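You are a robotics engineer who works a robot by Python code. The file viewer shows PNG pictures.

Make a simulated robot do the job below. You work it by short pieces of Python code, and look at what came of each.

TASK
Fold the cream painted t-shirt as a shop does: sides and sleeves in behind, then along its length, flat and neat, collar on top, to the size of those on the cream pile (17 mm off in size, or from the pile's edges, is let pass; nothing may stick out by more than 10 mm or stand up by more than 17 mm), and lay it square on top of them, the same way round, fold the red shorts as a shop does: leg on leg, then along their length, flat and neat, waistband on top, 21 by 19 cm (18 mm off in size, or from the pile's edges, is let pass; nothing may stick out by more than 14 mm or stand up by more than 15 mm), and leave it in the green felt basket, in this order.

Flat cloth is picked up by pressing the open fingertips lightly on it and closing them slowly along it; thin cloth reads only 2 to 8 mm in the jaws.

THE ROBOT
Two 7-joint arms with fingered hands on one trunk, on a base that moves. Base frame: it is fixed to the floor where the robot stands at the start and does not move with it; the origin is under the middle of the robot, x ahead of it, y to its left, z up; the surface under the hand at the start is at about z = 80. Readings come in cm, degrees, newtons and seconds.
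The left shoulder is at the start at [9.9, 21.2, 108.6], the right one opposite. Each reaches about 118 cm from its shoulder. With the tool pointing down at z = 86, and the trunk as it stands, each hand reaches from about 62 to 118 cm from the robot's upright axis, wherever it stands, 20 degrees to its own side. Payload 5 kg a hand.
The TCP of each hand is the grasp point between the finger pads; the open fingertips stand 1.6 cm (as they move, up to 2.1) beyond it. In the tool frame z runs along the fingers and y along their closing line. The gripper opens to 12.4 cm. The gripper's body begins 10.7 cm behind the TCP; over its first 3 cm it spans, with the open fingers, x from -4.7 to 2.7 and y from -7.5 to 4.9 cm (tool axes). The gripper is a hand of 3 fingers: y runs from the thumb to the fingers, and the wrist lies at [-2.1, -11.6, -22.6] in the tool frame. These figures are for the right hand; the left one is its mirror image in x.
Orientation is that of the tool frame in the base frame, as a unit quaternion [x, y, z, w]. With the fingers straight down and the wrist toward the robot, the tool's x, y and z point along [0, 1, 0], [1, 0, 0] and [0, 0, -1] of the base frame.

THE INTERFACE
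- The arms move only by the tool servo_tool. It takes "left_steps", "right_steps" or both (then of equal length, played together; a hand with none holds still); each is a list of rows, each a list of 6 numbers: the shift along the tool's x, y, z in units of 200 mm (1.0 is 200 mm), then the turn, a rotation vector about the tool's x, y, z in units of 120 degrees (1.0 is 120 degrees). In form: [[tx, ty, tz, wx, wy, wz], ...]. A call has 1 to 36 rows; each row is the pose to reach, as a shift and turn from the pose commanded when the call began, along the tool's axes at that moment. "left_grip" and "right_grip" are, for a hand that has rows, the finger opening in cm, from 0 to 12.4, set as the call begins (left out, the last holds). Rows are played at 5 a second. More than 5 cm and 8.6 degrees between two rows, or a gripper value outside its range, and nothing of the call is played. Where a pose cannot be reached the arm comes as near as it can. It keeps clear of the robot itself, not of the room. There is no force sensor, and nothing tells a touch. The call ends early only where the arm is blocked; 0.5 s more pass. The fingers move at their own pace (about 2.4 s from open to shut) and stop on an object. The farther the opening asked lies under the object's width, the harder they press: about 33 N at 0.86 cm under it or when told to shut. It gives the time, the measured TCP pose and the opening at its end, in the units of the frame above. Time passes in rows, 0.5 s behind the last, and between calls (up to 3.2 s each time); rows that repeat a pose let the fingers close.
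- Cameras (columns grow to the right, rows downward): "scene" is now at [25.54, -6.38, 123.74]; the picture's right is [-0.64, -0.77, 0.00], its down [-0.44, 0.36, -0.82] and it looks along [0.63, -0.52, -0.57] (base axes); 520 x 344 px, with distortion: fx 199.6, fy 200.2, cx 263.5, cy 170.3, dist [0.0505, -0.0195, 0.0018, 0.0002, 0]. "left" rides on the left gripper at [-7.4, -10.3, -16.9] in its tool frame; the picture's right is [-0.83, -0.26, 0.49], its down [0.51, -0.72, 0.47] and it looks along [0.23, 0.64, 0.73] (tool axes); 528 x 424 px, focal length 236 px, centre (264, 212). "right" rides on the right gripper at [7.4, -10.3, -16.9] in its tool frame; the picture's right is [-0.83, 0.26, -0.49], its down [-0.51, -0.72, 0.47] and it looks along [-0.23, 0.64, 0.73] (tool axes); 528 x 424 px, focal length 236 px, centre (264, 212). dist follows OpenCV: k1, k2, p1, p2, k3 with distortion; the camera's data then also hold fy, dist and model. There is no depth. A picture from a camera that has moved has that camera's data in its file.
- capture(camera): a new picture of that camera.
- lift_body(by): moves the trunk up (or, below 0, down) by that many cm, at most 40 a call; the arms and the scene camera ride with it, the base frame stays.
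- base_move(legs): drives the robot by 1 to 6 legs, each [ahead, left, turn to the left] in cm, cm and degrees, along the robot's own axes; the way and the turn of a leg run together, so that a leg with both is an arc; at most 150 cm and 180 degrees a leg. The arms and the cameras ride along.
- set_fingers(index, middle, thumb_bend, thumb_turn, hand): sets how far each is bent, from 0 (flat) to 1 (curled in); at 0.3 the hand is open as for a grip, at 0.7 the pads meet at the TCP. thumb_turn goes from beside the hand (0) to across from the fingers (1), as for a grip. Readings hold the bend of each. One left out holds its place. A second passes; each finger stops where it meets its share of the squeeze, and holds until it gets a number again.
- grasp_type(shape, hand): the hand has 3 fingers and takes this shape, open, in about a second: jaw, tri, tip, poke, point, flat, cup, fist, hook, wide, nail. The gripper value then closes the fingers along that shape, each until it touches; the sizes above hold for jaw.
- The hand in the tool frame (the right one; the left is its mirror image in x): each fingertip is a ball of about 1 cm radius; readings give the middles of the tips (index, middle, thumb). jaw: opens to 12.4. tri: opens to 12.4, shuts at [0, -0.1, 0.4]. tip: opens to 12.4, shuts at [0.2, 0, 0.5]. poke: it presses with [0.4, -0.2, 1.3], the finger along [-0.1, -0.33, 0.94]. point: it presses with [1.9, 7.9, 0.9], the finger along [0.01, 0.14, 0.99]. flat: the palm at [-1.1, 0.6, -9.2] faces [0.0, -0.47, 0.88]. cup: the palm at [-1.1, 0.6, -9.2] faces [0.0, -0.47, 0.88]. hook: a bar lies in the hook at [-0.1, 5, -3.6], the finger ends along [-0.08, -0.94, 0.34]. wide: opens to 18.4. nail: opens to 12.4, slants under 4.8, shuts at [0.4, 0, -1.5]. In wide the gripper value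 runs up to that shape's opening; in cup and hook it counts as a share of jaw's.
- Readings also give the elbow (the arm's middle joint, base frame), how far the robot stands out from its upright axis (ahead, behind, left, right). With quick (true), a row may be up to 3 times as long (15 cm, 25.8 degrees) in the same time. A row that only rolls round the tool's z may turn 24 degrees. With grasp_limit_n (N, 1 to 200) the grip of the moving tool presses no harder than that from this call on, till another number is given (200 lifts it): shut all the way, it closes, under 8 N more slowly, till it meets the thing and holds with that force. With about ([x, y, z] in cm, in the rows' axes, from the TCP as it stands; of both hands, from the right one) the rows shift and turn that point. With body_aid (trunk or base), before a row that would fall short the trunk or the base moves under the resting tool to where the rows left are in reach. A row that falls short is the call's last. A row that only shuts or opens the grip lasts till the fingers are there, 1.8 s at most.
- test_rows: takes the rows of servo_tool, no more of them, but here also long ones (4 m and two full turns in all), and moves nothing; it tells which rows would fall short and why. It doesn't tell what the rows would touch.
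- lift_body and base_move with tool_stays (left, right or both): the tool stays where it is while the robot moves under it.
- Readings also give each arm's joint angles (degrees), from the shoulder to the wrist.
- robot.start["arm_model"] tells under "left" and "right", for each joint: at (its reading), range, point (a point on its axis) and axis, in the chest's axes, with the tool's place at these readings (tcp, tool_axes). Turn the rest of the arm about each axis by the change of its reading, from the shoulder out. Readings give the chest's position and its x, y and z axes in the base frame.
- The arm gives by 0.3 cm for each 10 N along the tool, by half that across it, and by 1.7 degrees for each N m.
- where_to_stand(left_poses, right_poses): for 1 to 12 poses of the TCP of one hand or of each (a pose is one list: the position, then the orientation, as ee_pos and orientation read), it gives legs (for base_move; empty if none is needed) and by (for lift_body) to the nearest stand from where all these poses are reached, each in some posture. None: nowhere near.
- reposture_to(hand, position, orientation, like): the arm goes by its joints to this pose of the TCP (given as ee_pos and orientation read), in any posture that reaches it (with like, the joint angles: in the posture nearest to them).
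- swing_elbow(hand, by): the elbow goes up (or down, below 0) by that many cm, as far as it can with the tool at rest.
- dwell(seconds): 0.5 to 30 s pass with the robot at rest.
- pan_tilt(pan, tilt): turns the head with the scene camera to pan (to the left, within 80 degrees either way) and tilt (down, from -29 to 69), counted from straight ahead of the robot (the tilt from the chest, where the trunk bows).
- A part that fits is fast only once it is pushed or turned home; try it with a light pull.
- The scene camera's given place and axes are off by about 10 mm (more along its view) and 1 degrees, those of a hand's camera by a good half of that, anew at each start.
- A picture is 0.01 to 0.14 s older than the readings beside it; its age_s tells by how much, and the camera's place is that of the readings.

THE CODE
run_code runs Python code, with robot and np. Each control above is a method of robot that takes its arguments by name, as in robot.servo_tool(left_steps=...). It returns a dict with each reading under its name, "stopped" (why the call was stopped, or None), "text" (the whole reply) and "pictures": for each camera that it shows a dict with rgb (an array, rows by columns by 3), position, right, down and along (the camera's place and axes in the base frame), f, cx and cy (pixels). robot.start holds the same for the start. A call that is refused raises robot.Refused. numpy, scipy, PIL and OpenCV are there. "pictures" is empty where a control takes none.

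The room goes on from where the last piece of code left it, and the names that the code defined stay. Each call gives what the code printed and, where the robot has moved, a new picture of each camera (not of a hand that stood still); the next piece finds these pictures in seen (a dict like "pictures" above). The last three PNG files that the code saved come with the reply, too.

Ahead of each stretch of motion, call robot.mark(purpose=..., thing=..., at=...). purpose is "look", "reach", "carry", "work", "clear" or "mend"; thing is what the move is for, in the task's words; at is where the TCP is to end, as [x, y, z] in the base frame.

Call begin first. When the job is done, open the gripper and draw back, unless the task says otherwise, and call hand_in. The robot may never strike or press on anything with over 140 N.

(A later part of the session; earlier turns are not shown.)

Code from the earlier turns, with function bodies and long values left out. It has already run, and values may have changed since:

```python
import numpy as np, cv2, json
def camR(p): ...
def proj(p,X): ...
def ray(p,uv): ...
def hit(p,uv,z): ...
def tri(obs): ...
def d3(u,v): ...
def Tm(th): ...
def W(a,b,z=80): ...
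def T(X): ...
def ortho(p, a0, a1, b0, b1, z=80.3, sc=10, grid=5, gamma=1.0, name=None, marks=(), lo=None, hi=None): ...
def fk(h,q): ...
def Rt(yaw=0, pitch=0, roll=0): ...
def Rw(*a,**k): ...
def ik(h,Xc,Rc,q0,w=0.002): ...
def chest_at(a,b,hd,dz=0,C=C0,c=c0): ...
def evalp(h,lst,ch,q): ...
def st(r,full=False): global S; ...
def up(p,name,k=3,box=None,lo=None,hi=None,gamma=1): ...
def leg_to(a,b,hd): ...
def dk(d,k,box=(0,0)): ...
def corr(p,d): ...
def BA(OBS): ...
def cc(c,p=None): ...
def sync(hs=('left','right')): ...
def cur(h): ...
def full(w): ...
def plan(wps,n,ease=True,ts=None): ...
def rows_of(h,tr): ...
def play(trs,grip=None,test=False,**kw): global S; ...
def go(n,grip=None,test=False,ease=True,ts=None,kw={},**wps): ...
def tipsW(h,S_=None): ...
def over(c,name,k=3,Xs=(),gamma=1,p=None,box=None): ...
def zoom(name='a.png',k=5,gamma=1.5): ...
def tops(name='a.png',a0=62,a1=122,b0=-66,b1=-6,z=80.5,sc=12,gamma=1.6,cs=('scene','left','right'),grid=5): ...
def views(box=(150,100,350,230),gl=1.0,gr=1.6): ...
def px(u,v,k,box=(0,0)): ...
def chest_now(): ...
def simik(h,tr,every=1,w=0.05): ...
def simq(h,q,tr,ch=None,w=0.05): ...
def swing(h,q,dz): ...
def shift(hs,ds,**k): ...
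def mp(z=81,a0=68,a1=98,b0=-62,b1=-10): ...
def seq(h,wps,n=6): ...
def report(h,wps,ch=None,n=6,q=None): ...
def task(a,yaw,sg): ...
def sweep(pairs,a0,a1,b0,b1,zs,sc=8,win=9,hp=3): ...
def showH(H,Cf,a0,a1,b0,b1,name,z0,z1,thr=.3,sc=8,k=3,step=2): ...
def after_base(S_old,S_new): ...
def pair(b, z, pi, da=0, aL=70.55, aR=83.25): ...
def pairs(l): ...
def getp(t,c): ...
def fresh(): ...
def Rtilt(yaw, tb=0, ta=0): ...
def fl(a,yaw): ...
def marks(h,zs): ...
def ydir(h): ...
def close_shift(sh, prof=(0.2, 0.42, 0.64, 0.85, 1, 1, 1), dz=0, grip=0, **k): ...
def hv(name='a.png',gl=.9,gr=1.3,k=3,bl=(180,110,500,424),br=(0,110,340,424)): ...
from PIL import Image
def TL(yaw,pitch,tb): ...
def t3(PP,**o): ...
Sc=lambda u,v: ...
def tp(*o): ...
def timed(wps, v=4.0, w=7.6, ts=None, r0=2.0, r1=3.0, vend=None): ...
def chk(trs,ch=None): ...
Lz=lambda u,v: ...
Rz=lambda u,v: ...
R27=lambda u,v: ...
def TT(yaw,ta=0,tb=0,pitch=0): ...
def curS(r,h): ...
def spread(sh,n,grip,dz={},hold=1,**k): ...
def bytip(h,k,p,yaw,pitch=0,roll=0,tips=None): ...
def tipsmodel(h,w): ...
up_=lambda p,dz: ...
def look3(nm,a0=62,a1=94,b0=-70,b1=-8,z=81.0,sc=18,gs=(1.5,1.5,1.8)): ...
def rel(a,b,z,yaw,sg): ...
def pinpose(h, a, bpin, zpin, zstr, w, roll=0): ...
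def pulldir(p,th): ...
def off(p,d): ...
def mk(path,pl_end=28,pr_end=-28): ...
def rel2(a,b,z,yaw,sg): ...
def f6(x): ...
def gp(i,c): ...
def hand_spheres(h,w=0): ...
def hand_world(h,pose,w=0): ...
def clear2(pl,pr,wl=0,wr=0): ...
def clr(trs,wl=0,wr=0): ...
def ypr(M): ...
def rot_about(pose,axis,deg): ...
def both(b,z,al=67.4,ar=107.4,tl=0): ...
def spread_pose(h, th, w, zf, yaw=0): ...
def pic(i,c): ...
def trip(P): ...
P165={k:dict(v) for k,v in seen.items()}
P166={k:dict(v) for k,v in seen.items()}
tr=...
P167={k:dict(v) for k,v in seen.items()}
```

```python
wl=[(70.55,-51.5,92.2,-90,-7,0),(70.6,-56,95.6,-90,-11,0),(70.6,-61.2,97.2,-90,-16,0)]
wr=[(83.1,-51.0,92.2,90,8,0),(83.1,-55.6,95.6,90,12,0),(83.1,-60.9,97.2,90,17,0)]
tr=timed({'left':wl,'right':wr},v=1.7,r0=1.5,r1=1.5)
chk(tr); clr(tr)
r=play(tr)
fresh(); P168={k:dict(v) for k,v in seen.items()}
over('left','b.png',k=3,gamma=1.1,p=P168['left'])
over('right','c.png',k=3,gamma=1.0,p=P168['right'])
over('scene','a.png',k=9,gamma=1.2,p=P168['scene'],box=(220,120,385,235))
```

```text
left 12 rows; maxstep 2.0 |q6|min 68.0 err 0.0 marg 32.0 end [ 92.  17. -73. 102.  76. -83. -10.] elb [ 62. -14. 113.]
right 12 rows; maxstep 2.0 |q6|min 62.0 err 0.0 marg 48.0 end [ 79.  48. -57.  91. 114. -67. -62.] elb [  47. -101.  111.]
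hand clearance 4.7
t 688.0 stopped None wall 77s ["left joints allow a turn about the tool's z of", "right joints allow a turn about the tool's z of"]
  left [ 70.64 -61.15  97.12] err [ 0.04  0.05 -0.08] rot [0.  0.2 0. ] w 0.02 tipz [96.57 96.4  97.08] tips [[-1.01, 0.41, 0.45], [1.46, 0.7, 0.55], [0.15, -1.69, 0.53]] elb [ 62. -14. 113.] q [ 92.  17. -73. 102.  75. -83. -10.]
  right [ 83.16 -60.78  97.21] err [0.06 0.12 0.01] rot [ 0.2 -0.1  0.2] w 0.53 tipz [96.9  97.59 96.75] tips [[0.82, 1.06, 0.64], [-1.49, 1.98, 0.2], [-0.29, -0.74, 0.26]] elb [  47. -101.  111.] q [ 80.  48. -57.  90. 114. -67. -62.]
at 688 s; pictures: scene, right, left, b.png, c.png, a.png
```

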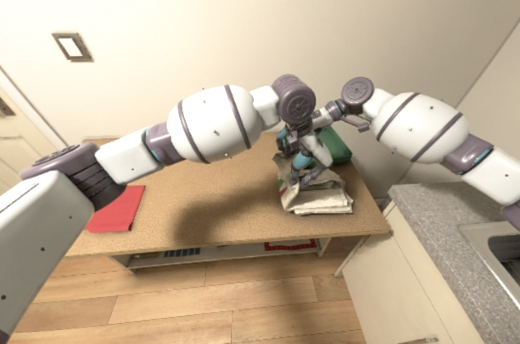

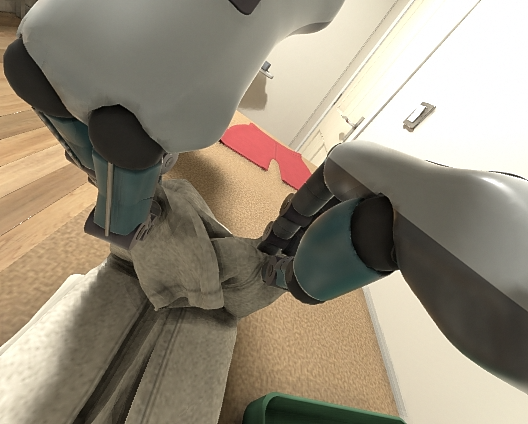

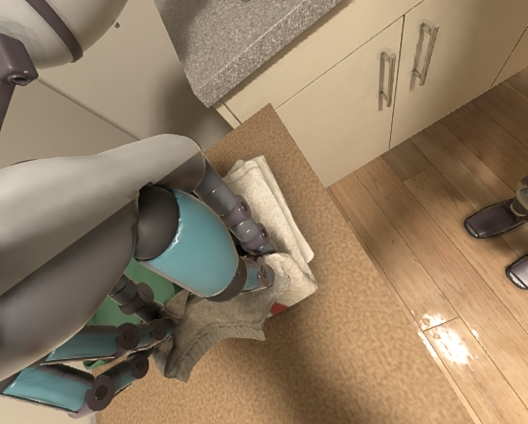

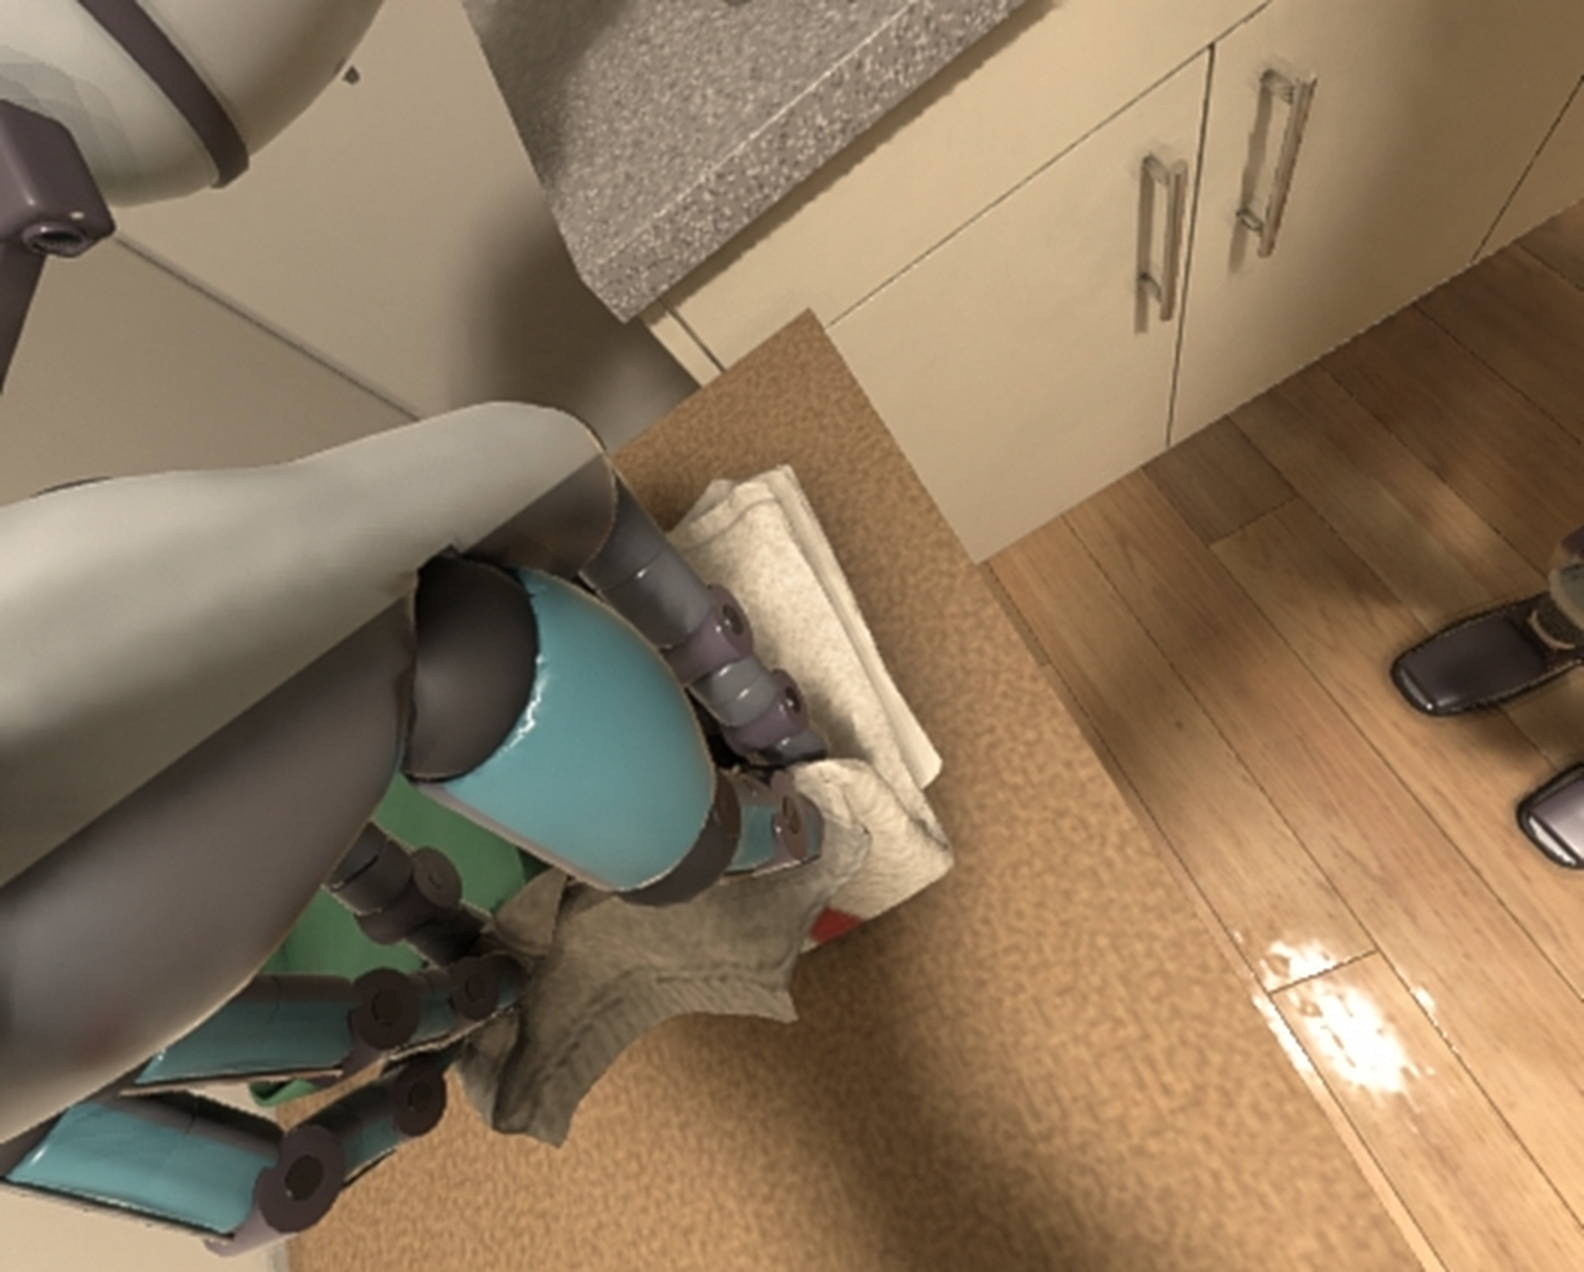

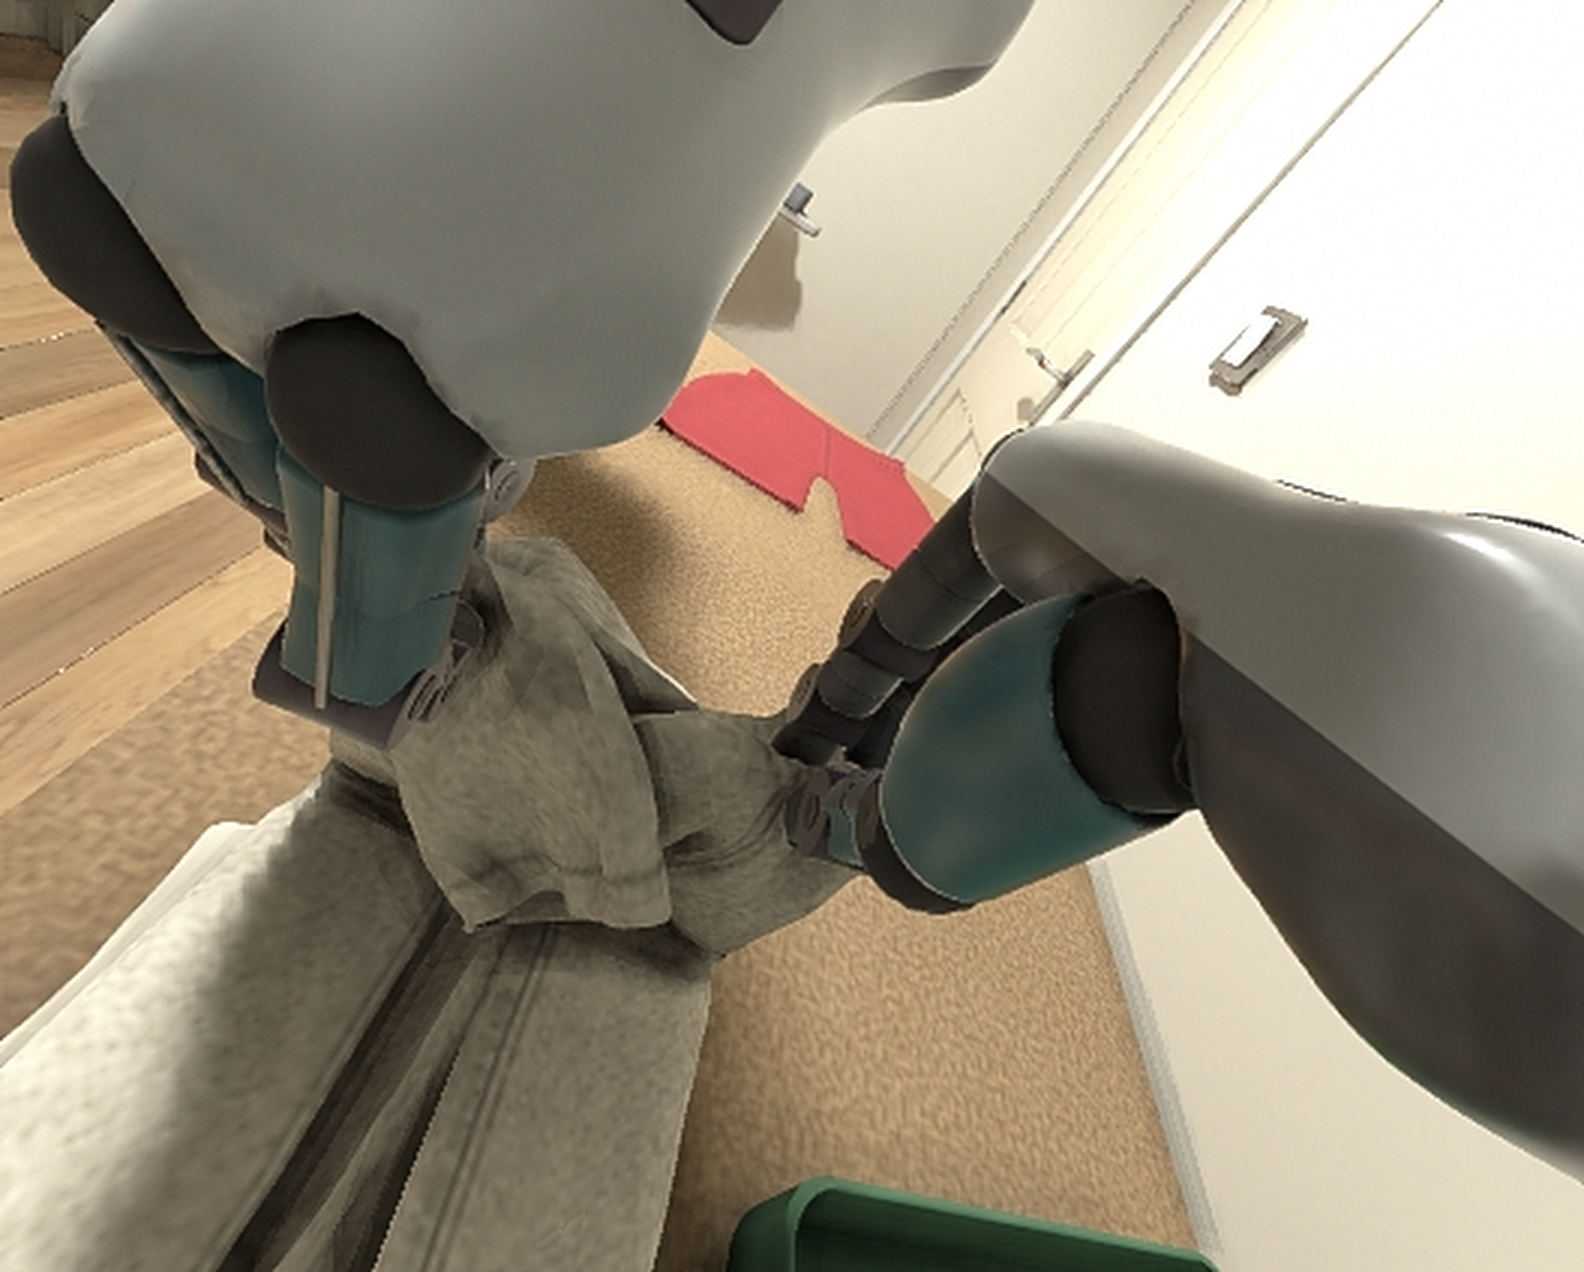

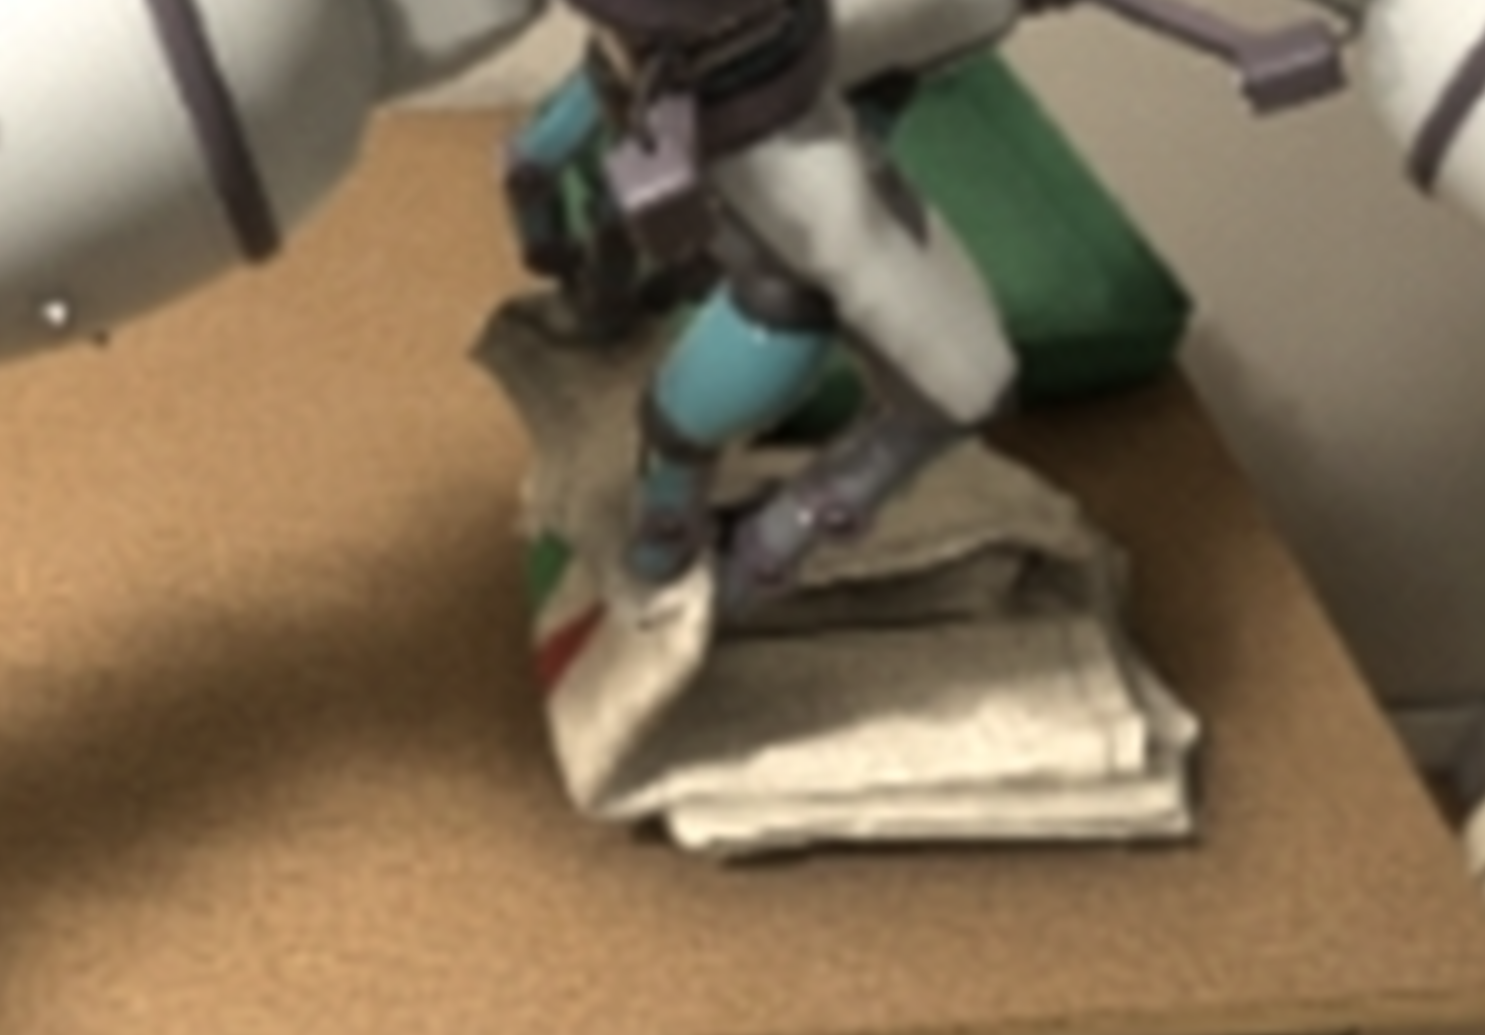

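```python
wl=[(70.65,-66.5,96.3,-90,-22,0),(70.7,-71.5,93.3,-90,-28,0),(70.7,-75.0,89.3,-90,-32,0)]
wr=[(83.15,-66.3,96.3,90,23,0),(83.2,-71.4,93.3,90,29,0),(83.2,-75.0,89.3,90,34,0)]
tr=timed({'left':wl,'right':wr},v=1.6,r0=1.5,r1=2.5)
chk(tr); clr(tr)
r=play(tr)
look3('P169',62,94,-90,-54,z=86.5,sc=20,gs=(1.3,1.3,1.0))
over('left','b.png',k=3,gamma=1.1,p=P169['left'])
over('right','c.png',k=3,gamma=.8,p=P169['right'])
```

```text
left 13 rows; maxstep 3.0 |q6|min 83.0 err 0.0 marg 16.0 end [ 94.  -7. -85.  75.  71. -87.  -9.] elb [ 62. -34. 114.]
right 13 rows; maxstep 3.0 |q6|min 67.0 err 0.0 marg 30.0 end [ 66.  51. -46.  72. 134. -78. -91.] elb [  42. -103.  107.]
hand clearance 4.8
t 691.1 stopped None wall 99s ["left joints allow a turn about the tool's z of", "right joints allow a turn about the tool's z of"]
  left [ 70.67 -74.97  89.21] err [-0.03  0.03 -0.09] rot [-0.1  0.1 -0.2] w 0.02 tipz [88.61 88.38 89.65] tips [[-1.01, 0.41, 0.45], [1.46, 0.7, 0.55], [0.15, -1.69, 0.53]] elb [ 63. -34. 115.] q [ 96.  -6. -87.  75.  74. -85.  -9.]
  right [ 83.34 -75.14  89.38] err [ 0.14 -0.14  0.08] rot [ 0.2 -0.4  0. ] w 0.53 tipz [89.43 90.32 88.85] tips [[0.82, 1.06, 0.64], [-1.49, 1.98, 0.2], [-0.32, -0.58, 0.25]] elb [  42. -103.  107.] q [ 66.  51. -47.  72. 134. -78. -91.]
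at 691 s; pictures: scene, right, left, a.png, b.png, c.png
```

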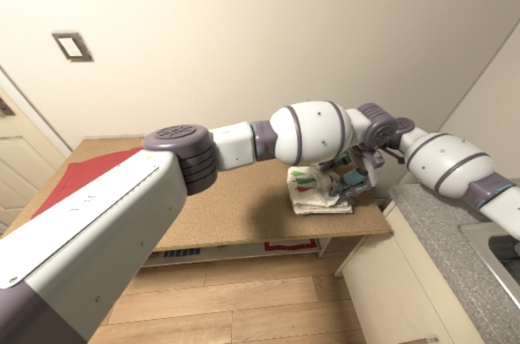

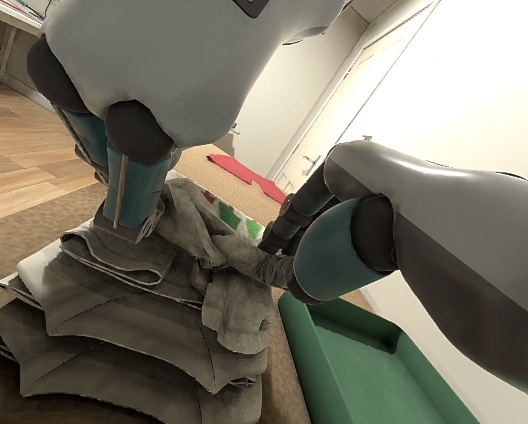

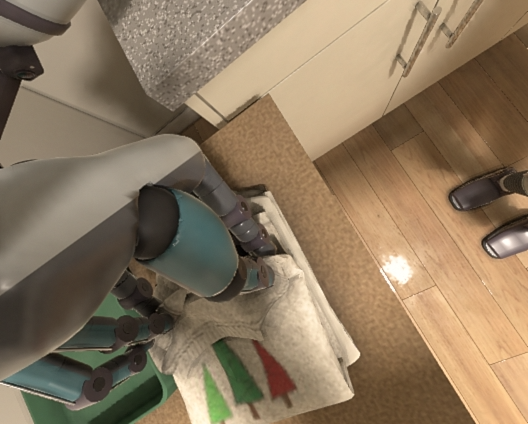

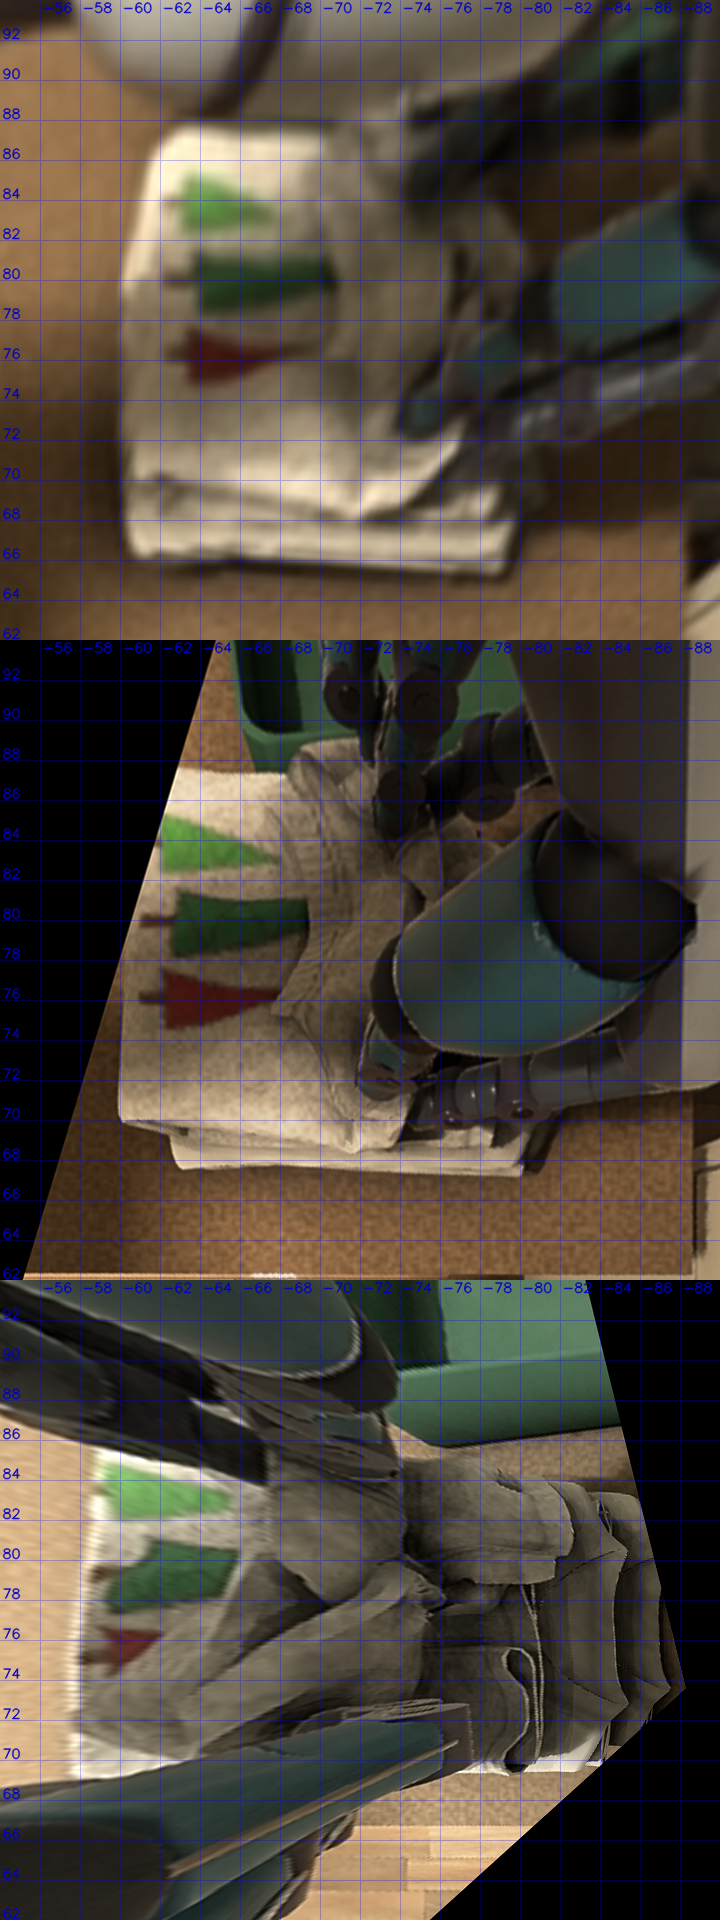

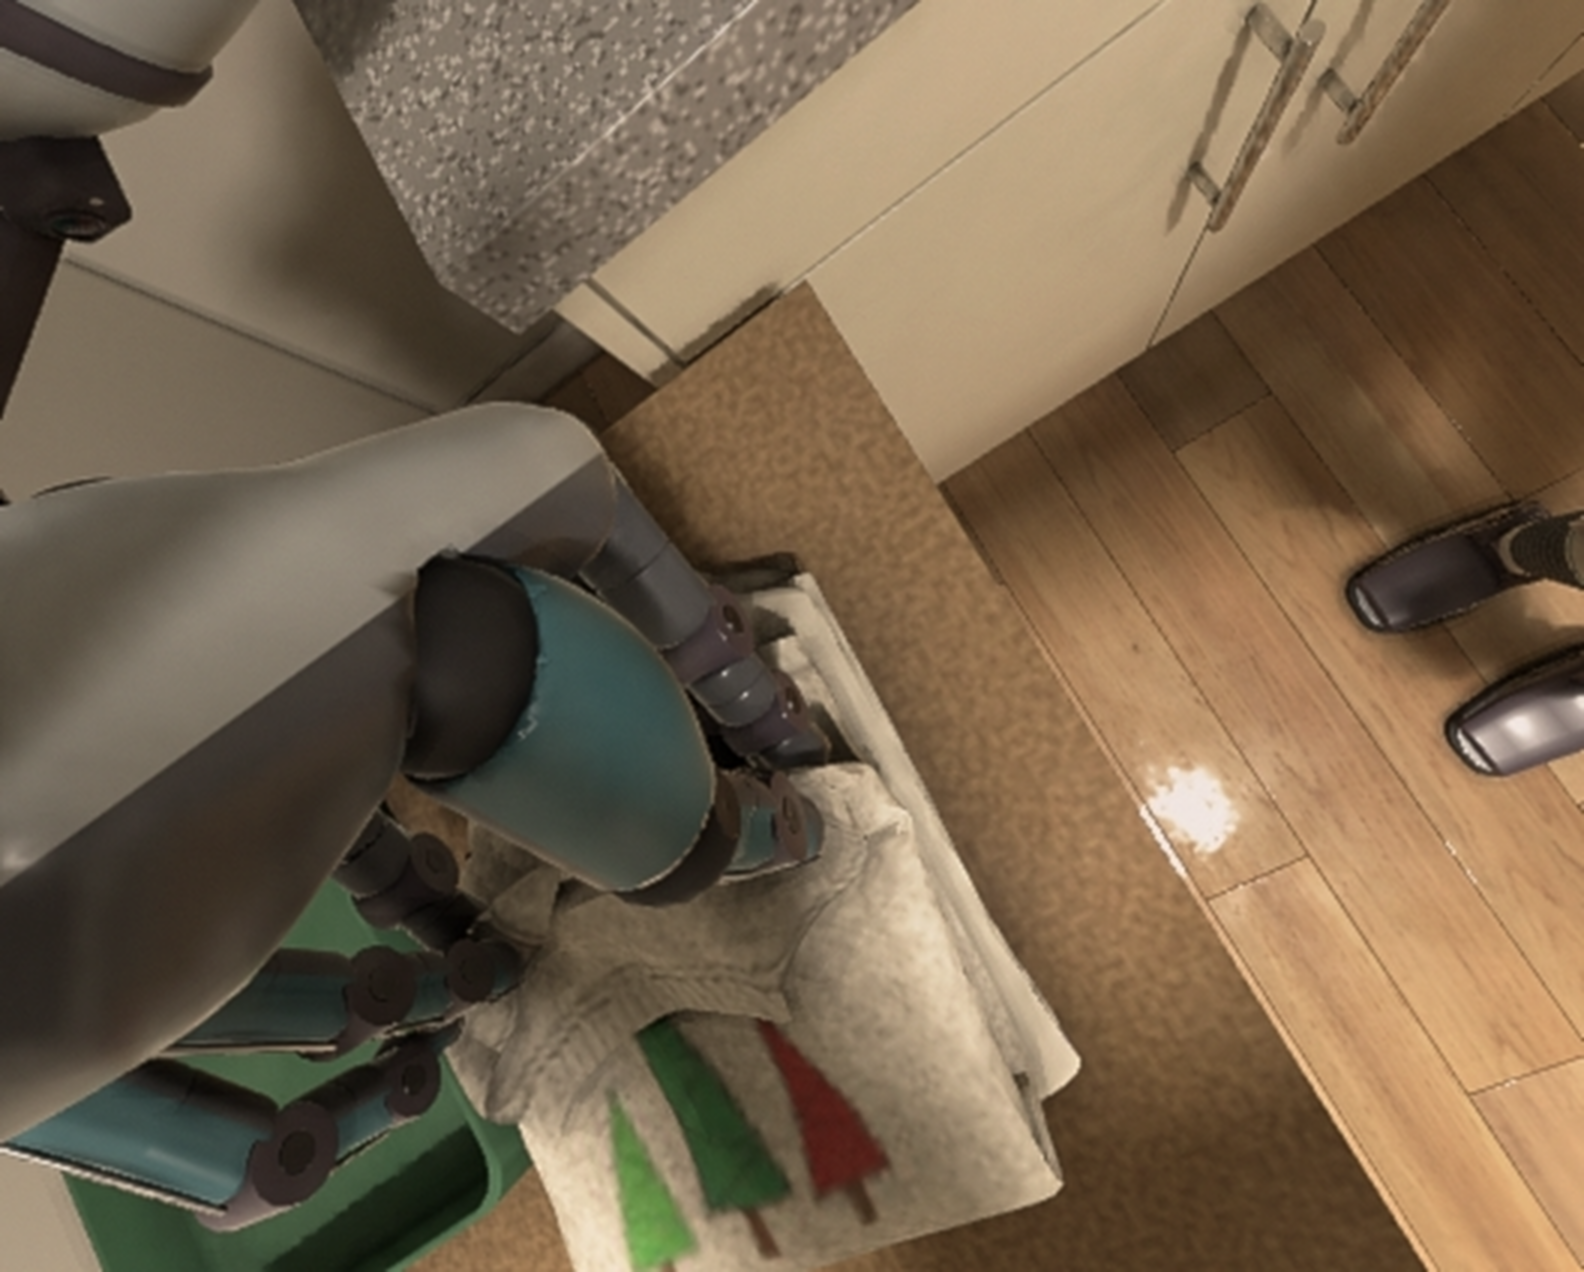

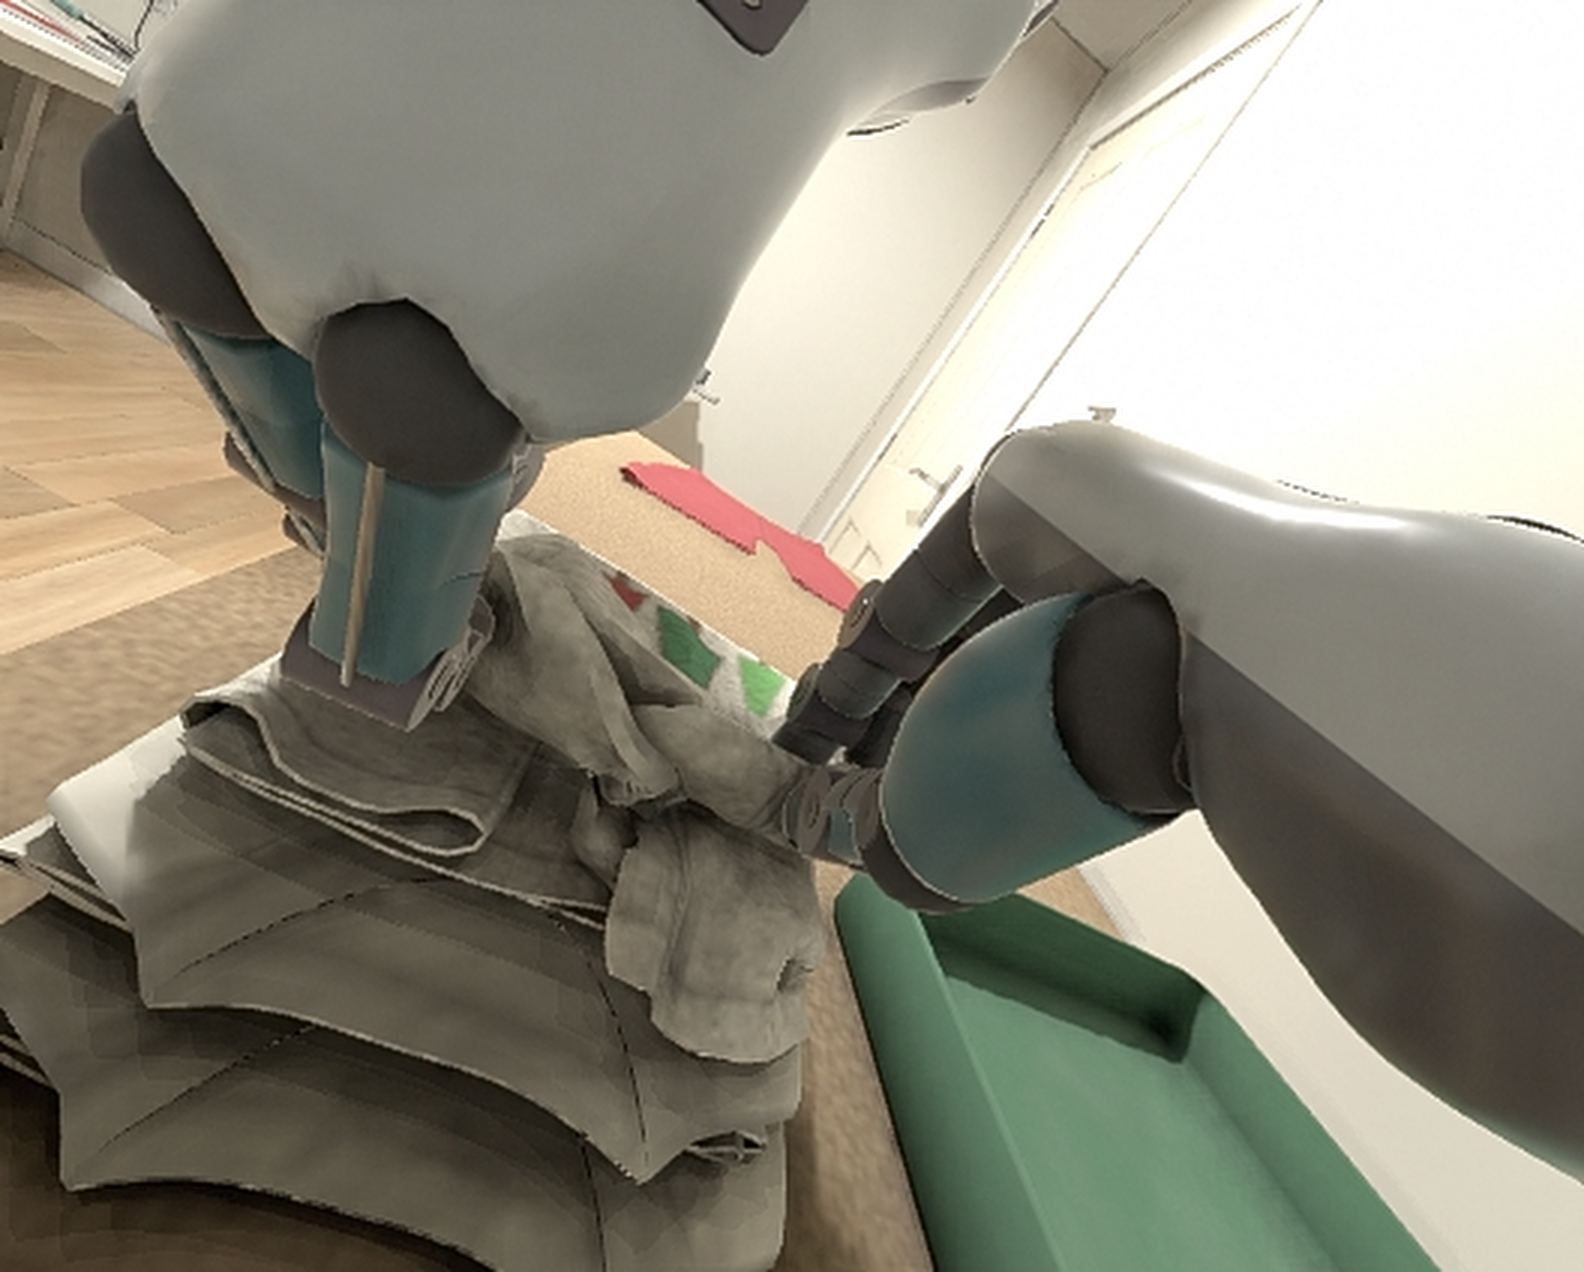

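```python
ims=[]
for P in (P72,P169):
    ims.append(np.hstack([ortho(cc(c,P[c]),64,90,-84,-56,z=87.5,sc=24,grid=2,gamma=1.2) for c in ('scene','left')]))
Image.fromarray(np.vstack(ims)).save('a.png')
ims=[over('scene',None,k=9,gamma=1.2,p=P['scene'],box=(275,150,375,225)) for P in (P72,P169)]
Image.fromarray(np.hstack(ims)).save('b.png')
```

```text
at 691 s; pictures: a.png, b.png
```

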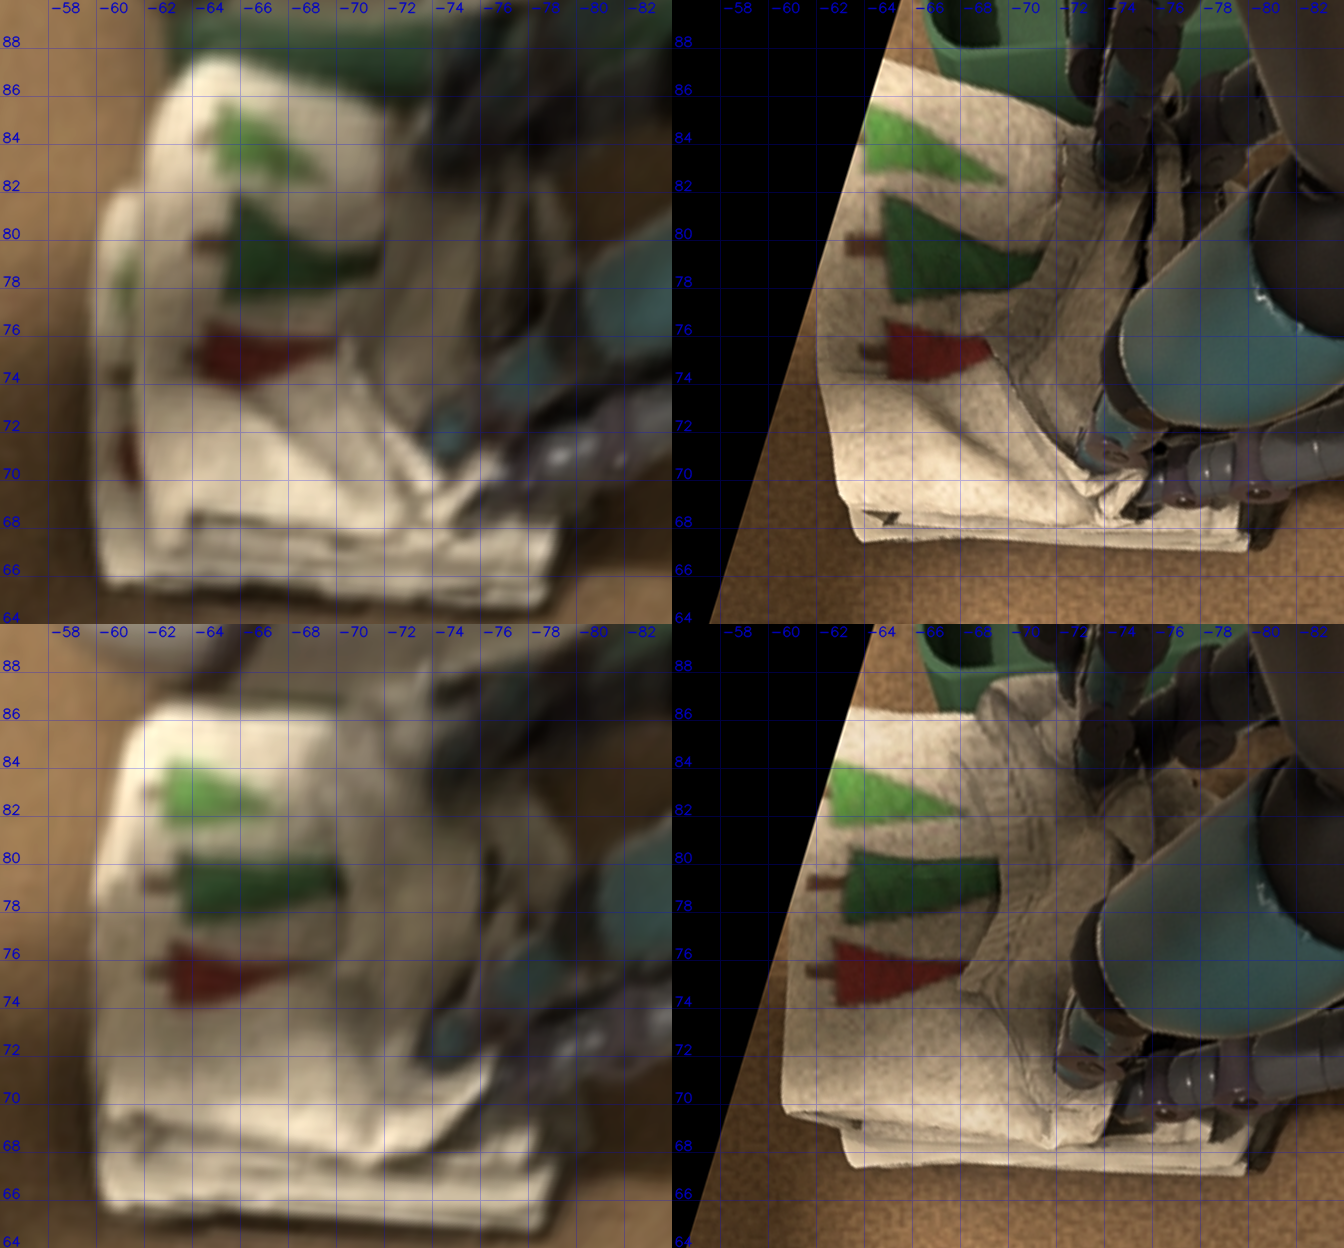

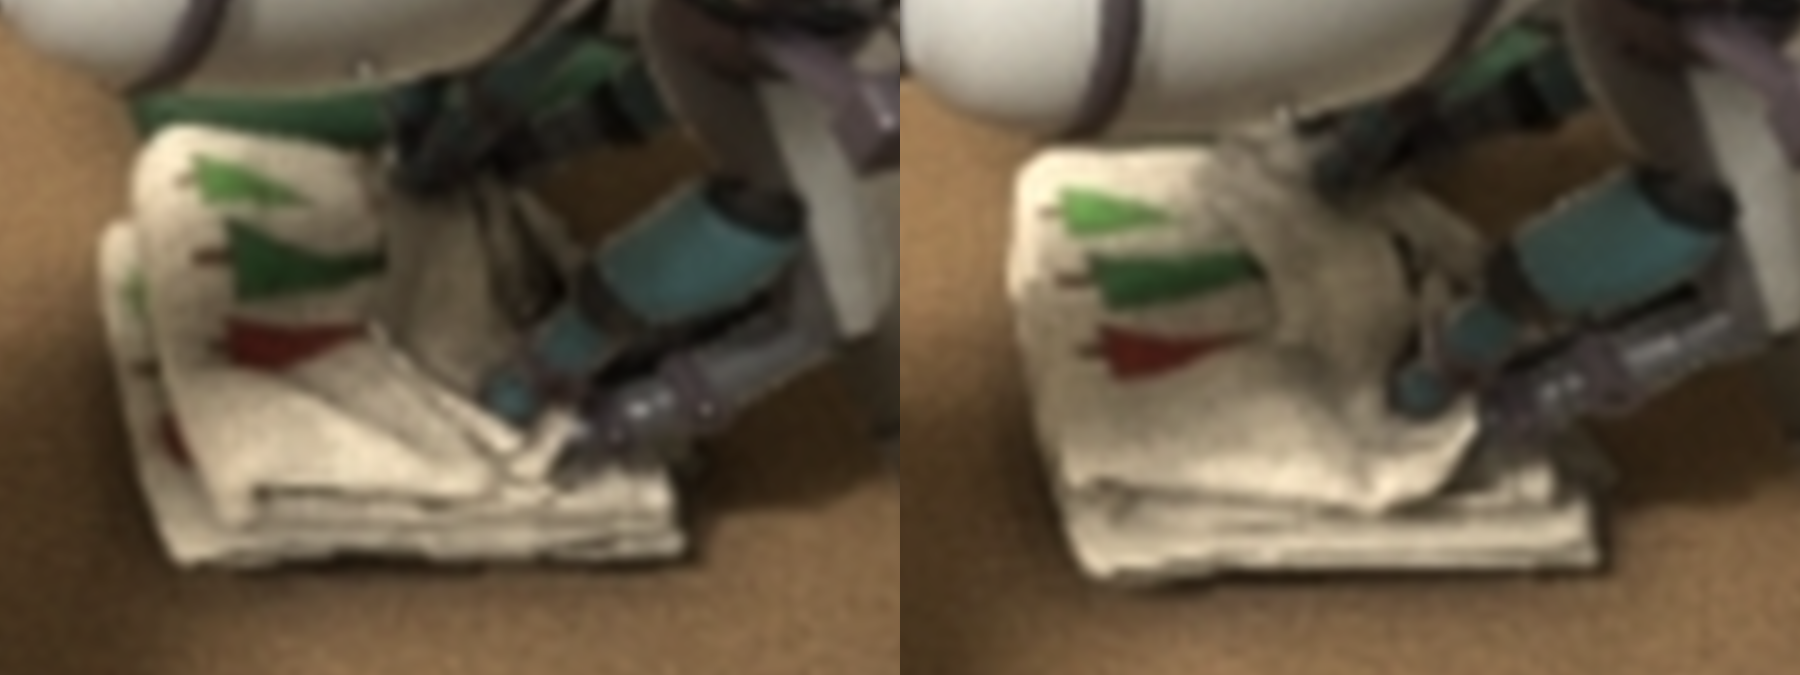

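```python
tr=timed({'left':[(70.45,-75.9,88.3,-90,-32,0)],'right':[(82.9,-75.6,88.4,90,34,0)]},v=.5,r0=1,r1=1.5)
r=play(tr)
fresh(); P170={k:dict(v) for k,v in seen.items()}
Image.fromarray(np.hstack([ortho(cc(c,P170[c]),64,90,-84,-56,z=87.5,sc=28,grid=2,gamma=1.2) for c in ('scene','left')])).save('a.png')
over('right','c.png',k=5,gamma=.8,p=P170['right'],box=(0,140,330,400))
```

```text
t 692.4 stopped None wall 41s ["left joints allow a turn about the tool's z of", "right joints allow a turn about the tool's z of"]
  left [ 70.62 -76.15  88.31] err [ 0.17 -0.25  0.01] rot [-0.   0.2 -0. ] w 0.02 tipz [87.71 87.48 88.76] tips [[-1.01, 0.41, 0.45], [1.46, 0.7, 0.55], [0.15, -1.69, 0.53]] elb [ 62. -35. 115.] q [ 96.  -8. -88.  74.  73. -84.  -9.]
  right [ 82.99 -75.77  88.5 ] err [ 0.09 -0.17  0.1 ] rot [-0.3 -0.2 -0. ] w 0.53 tipz [88.56 89.45 87.97] tips [[0.82, 1.06, 0.64], [-1.49, 1.98, 0.2], [-0.32, -0.58, 0.25]] elb [  41. -103.  106.] q [ 66.  51. -46.  71. 134. -78. -92.]
at 693 s; pictures: scene, right, left, a.png, c.png
```

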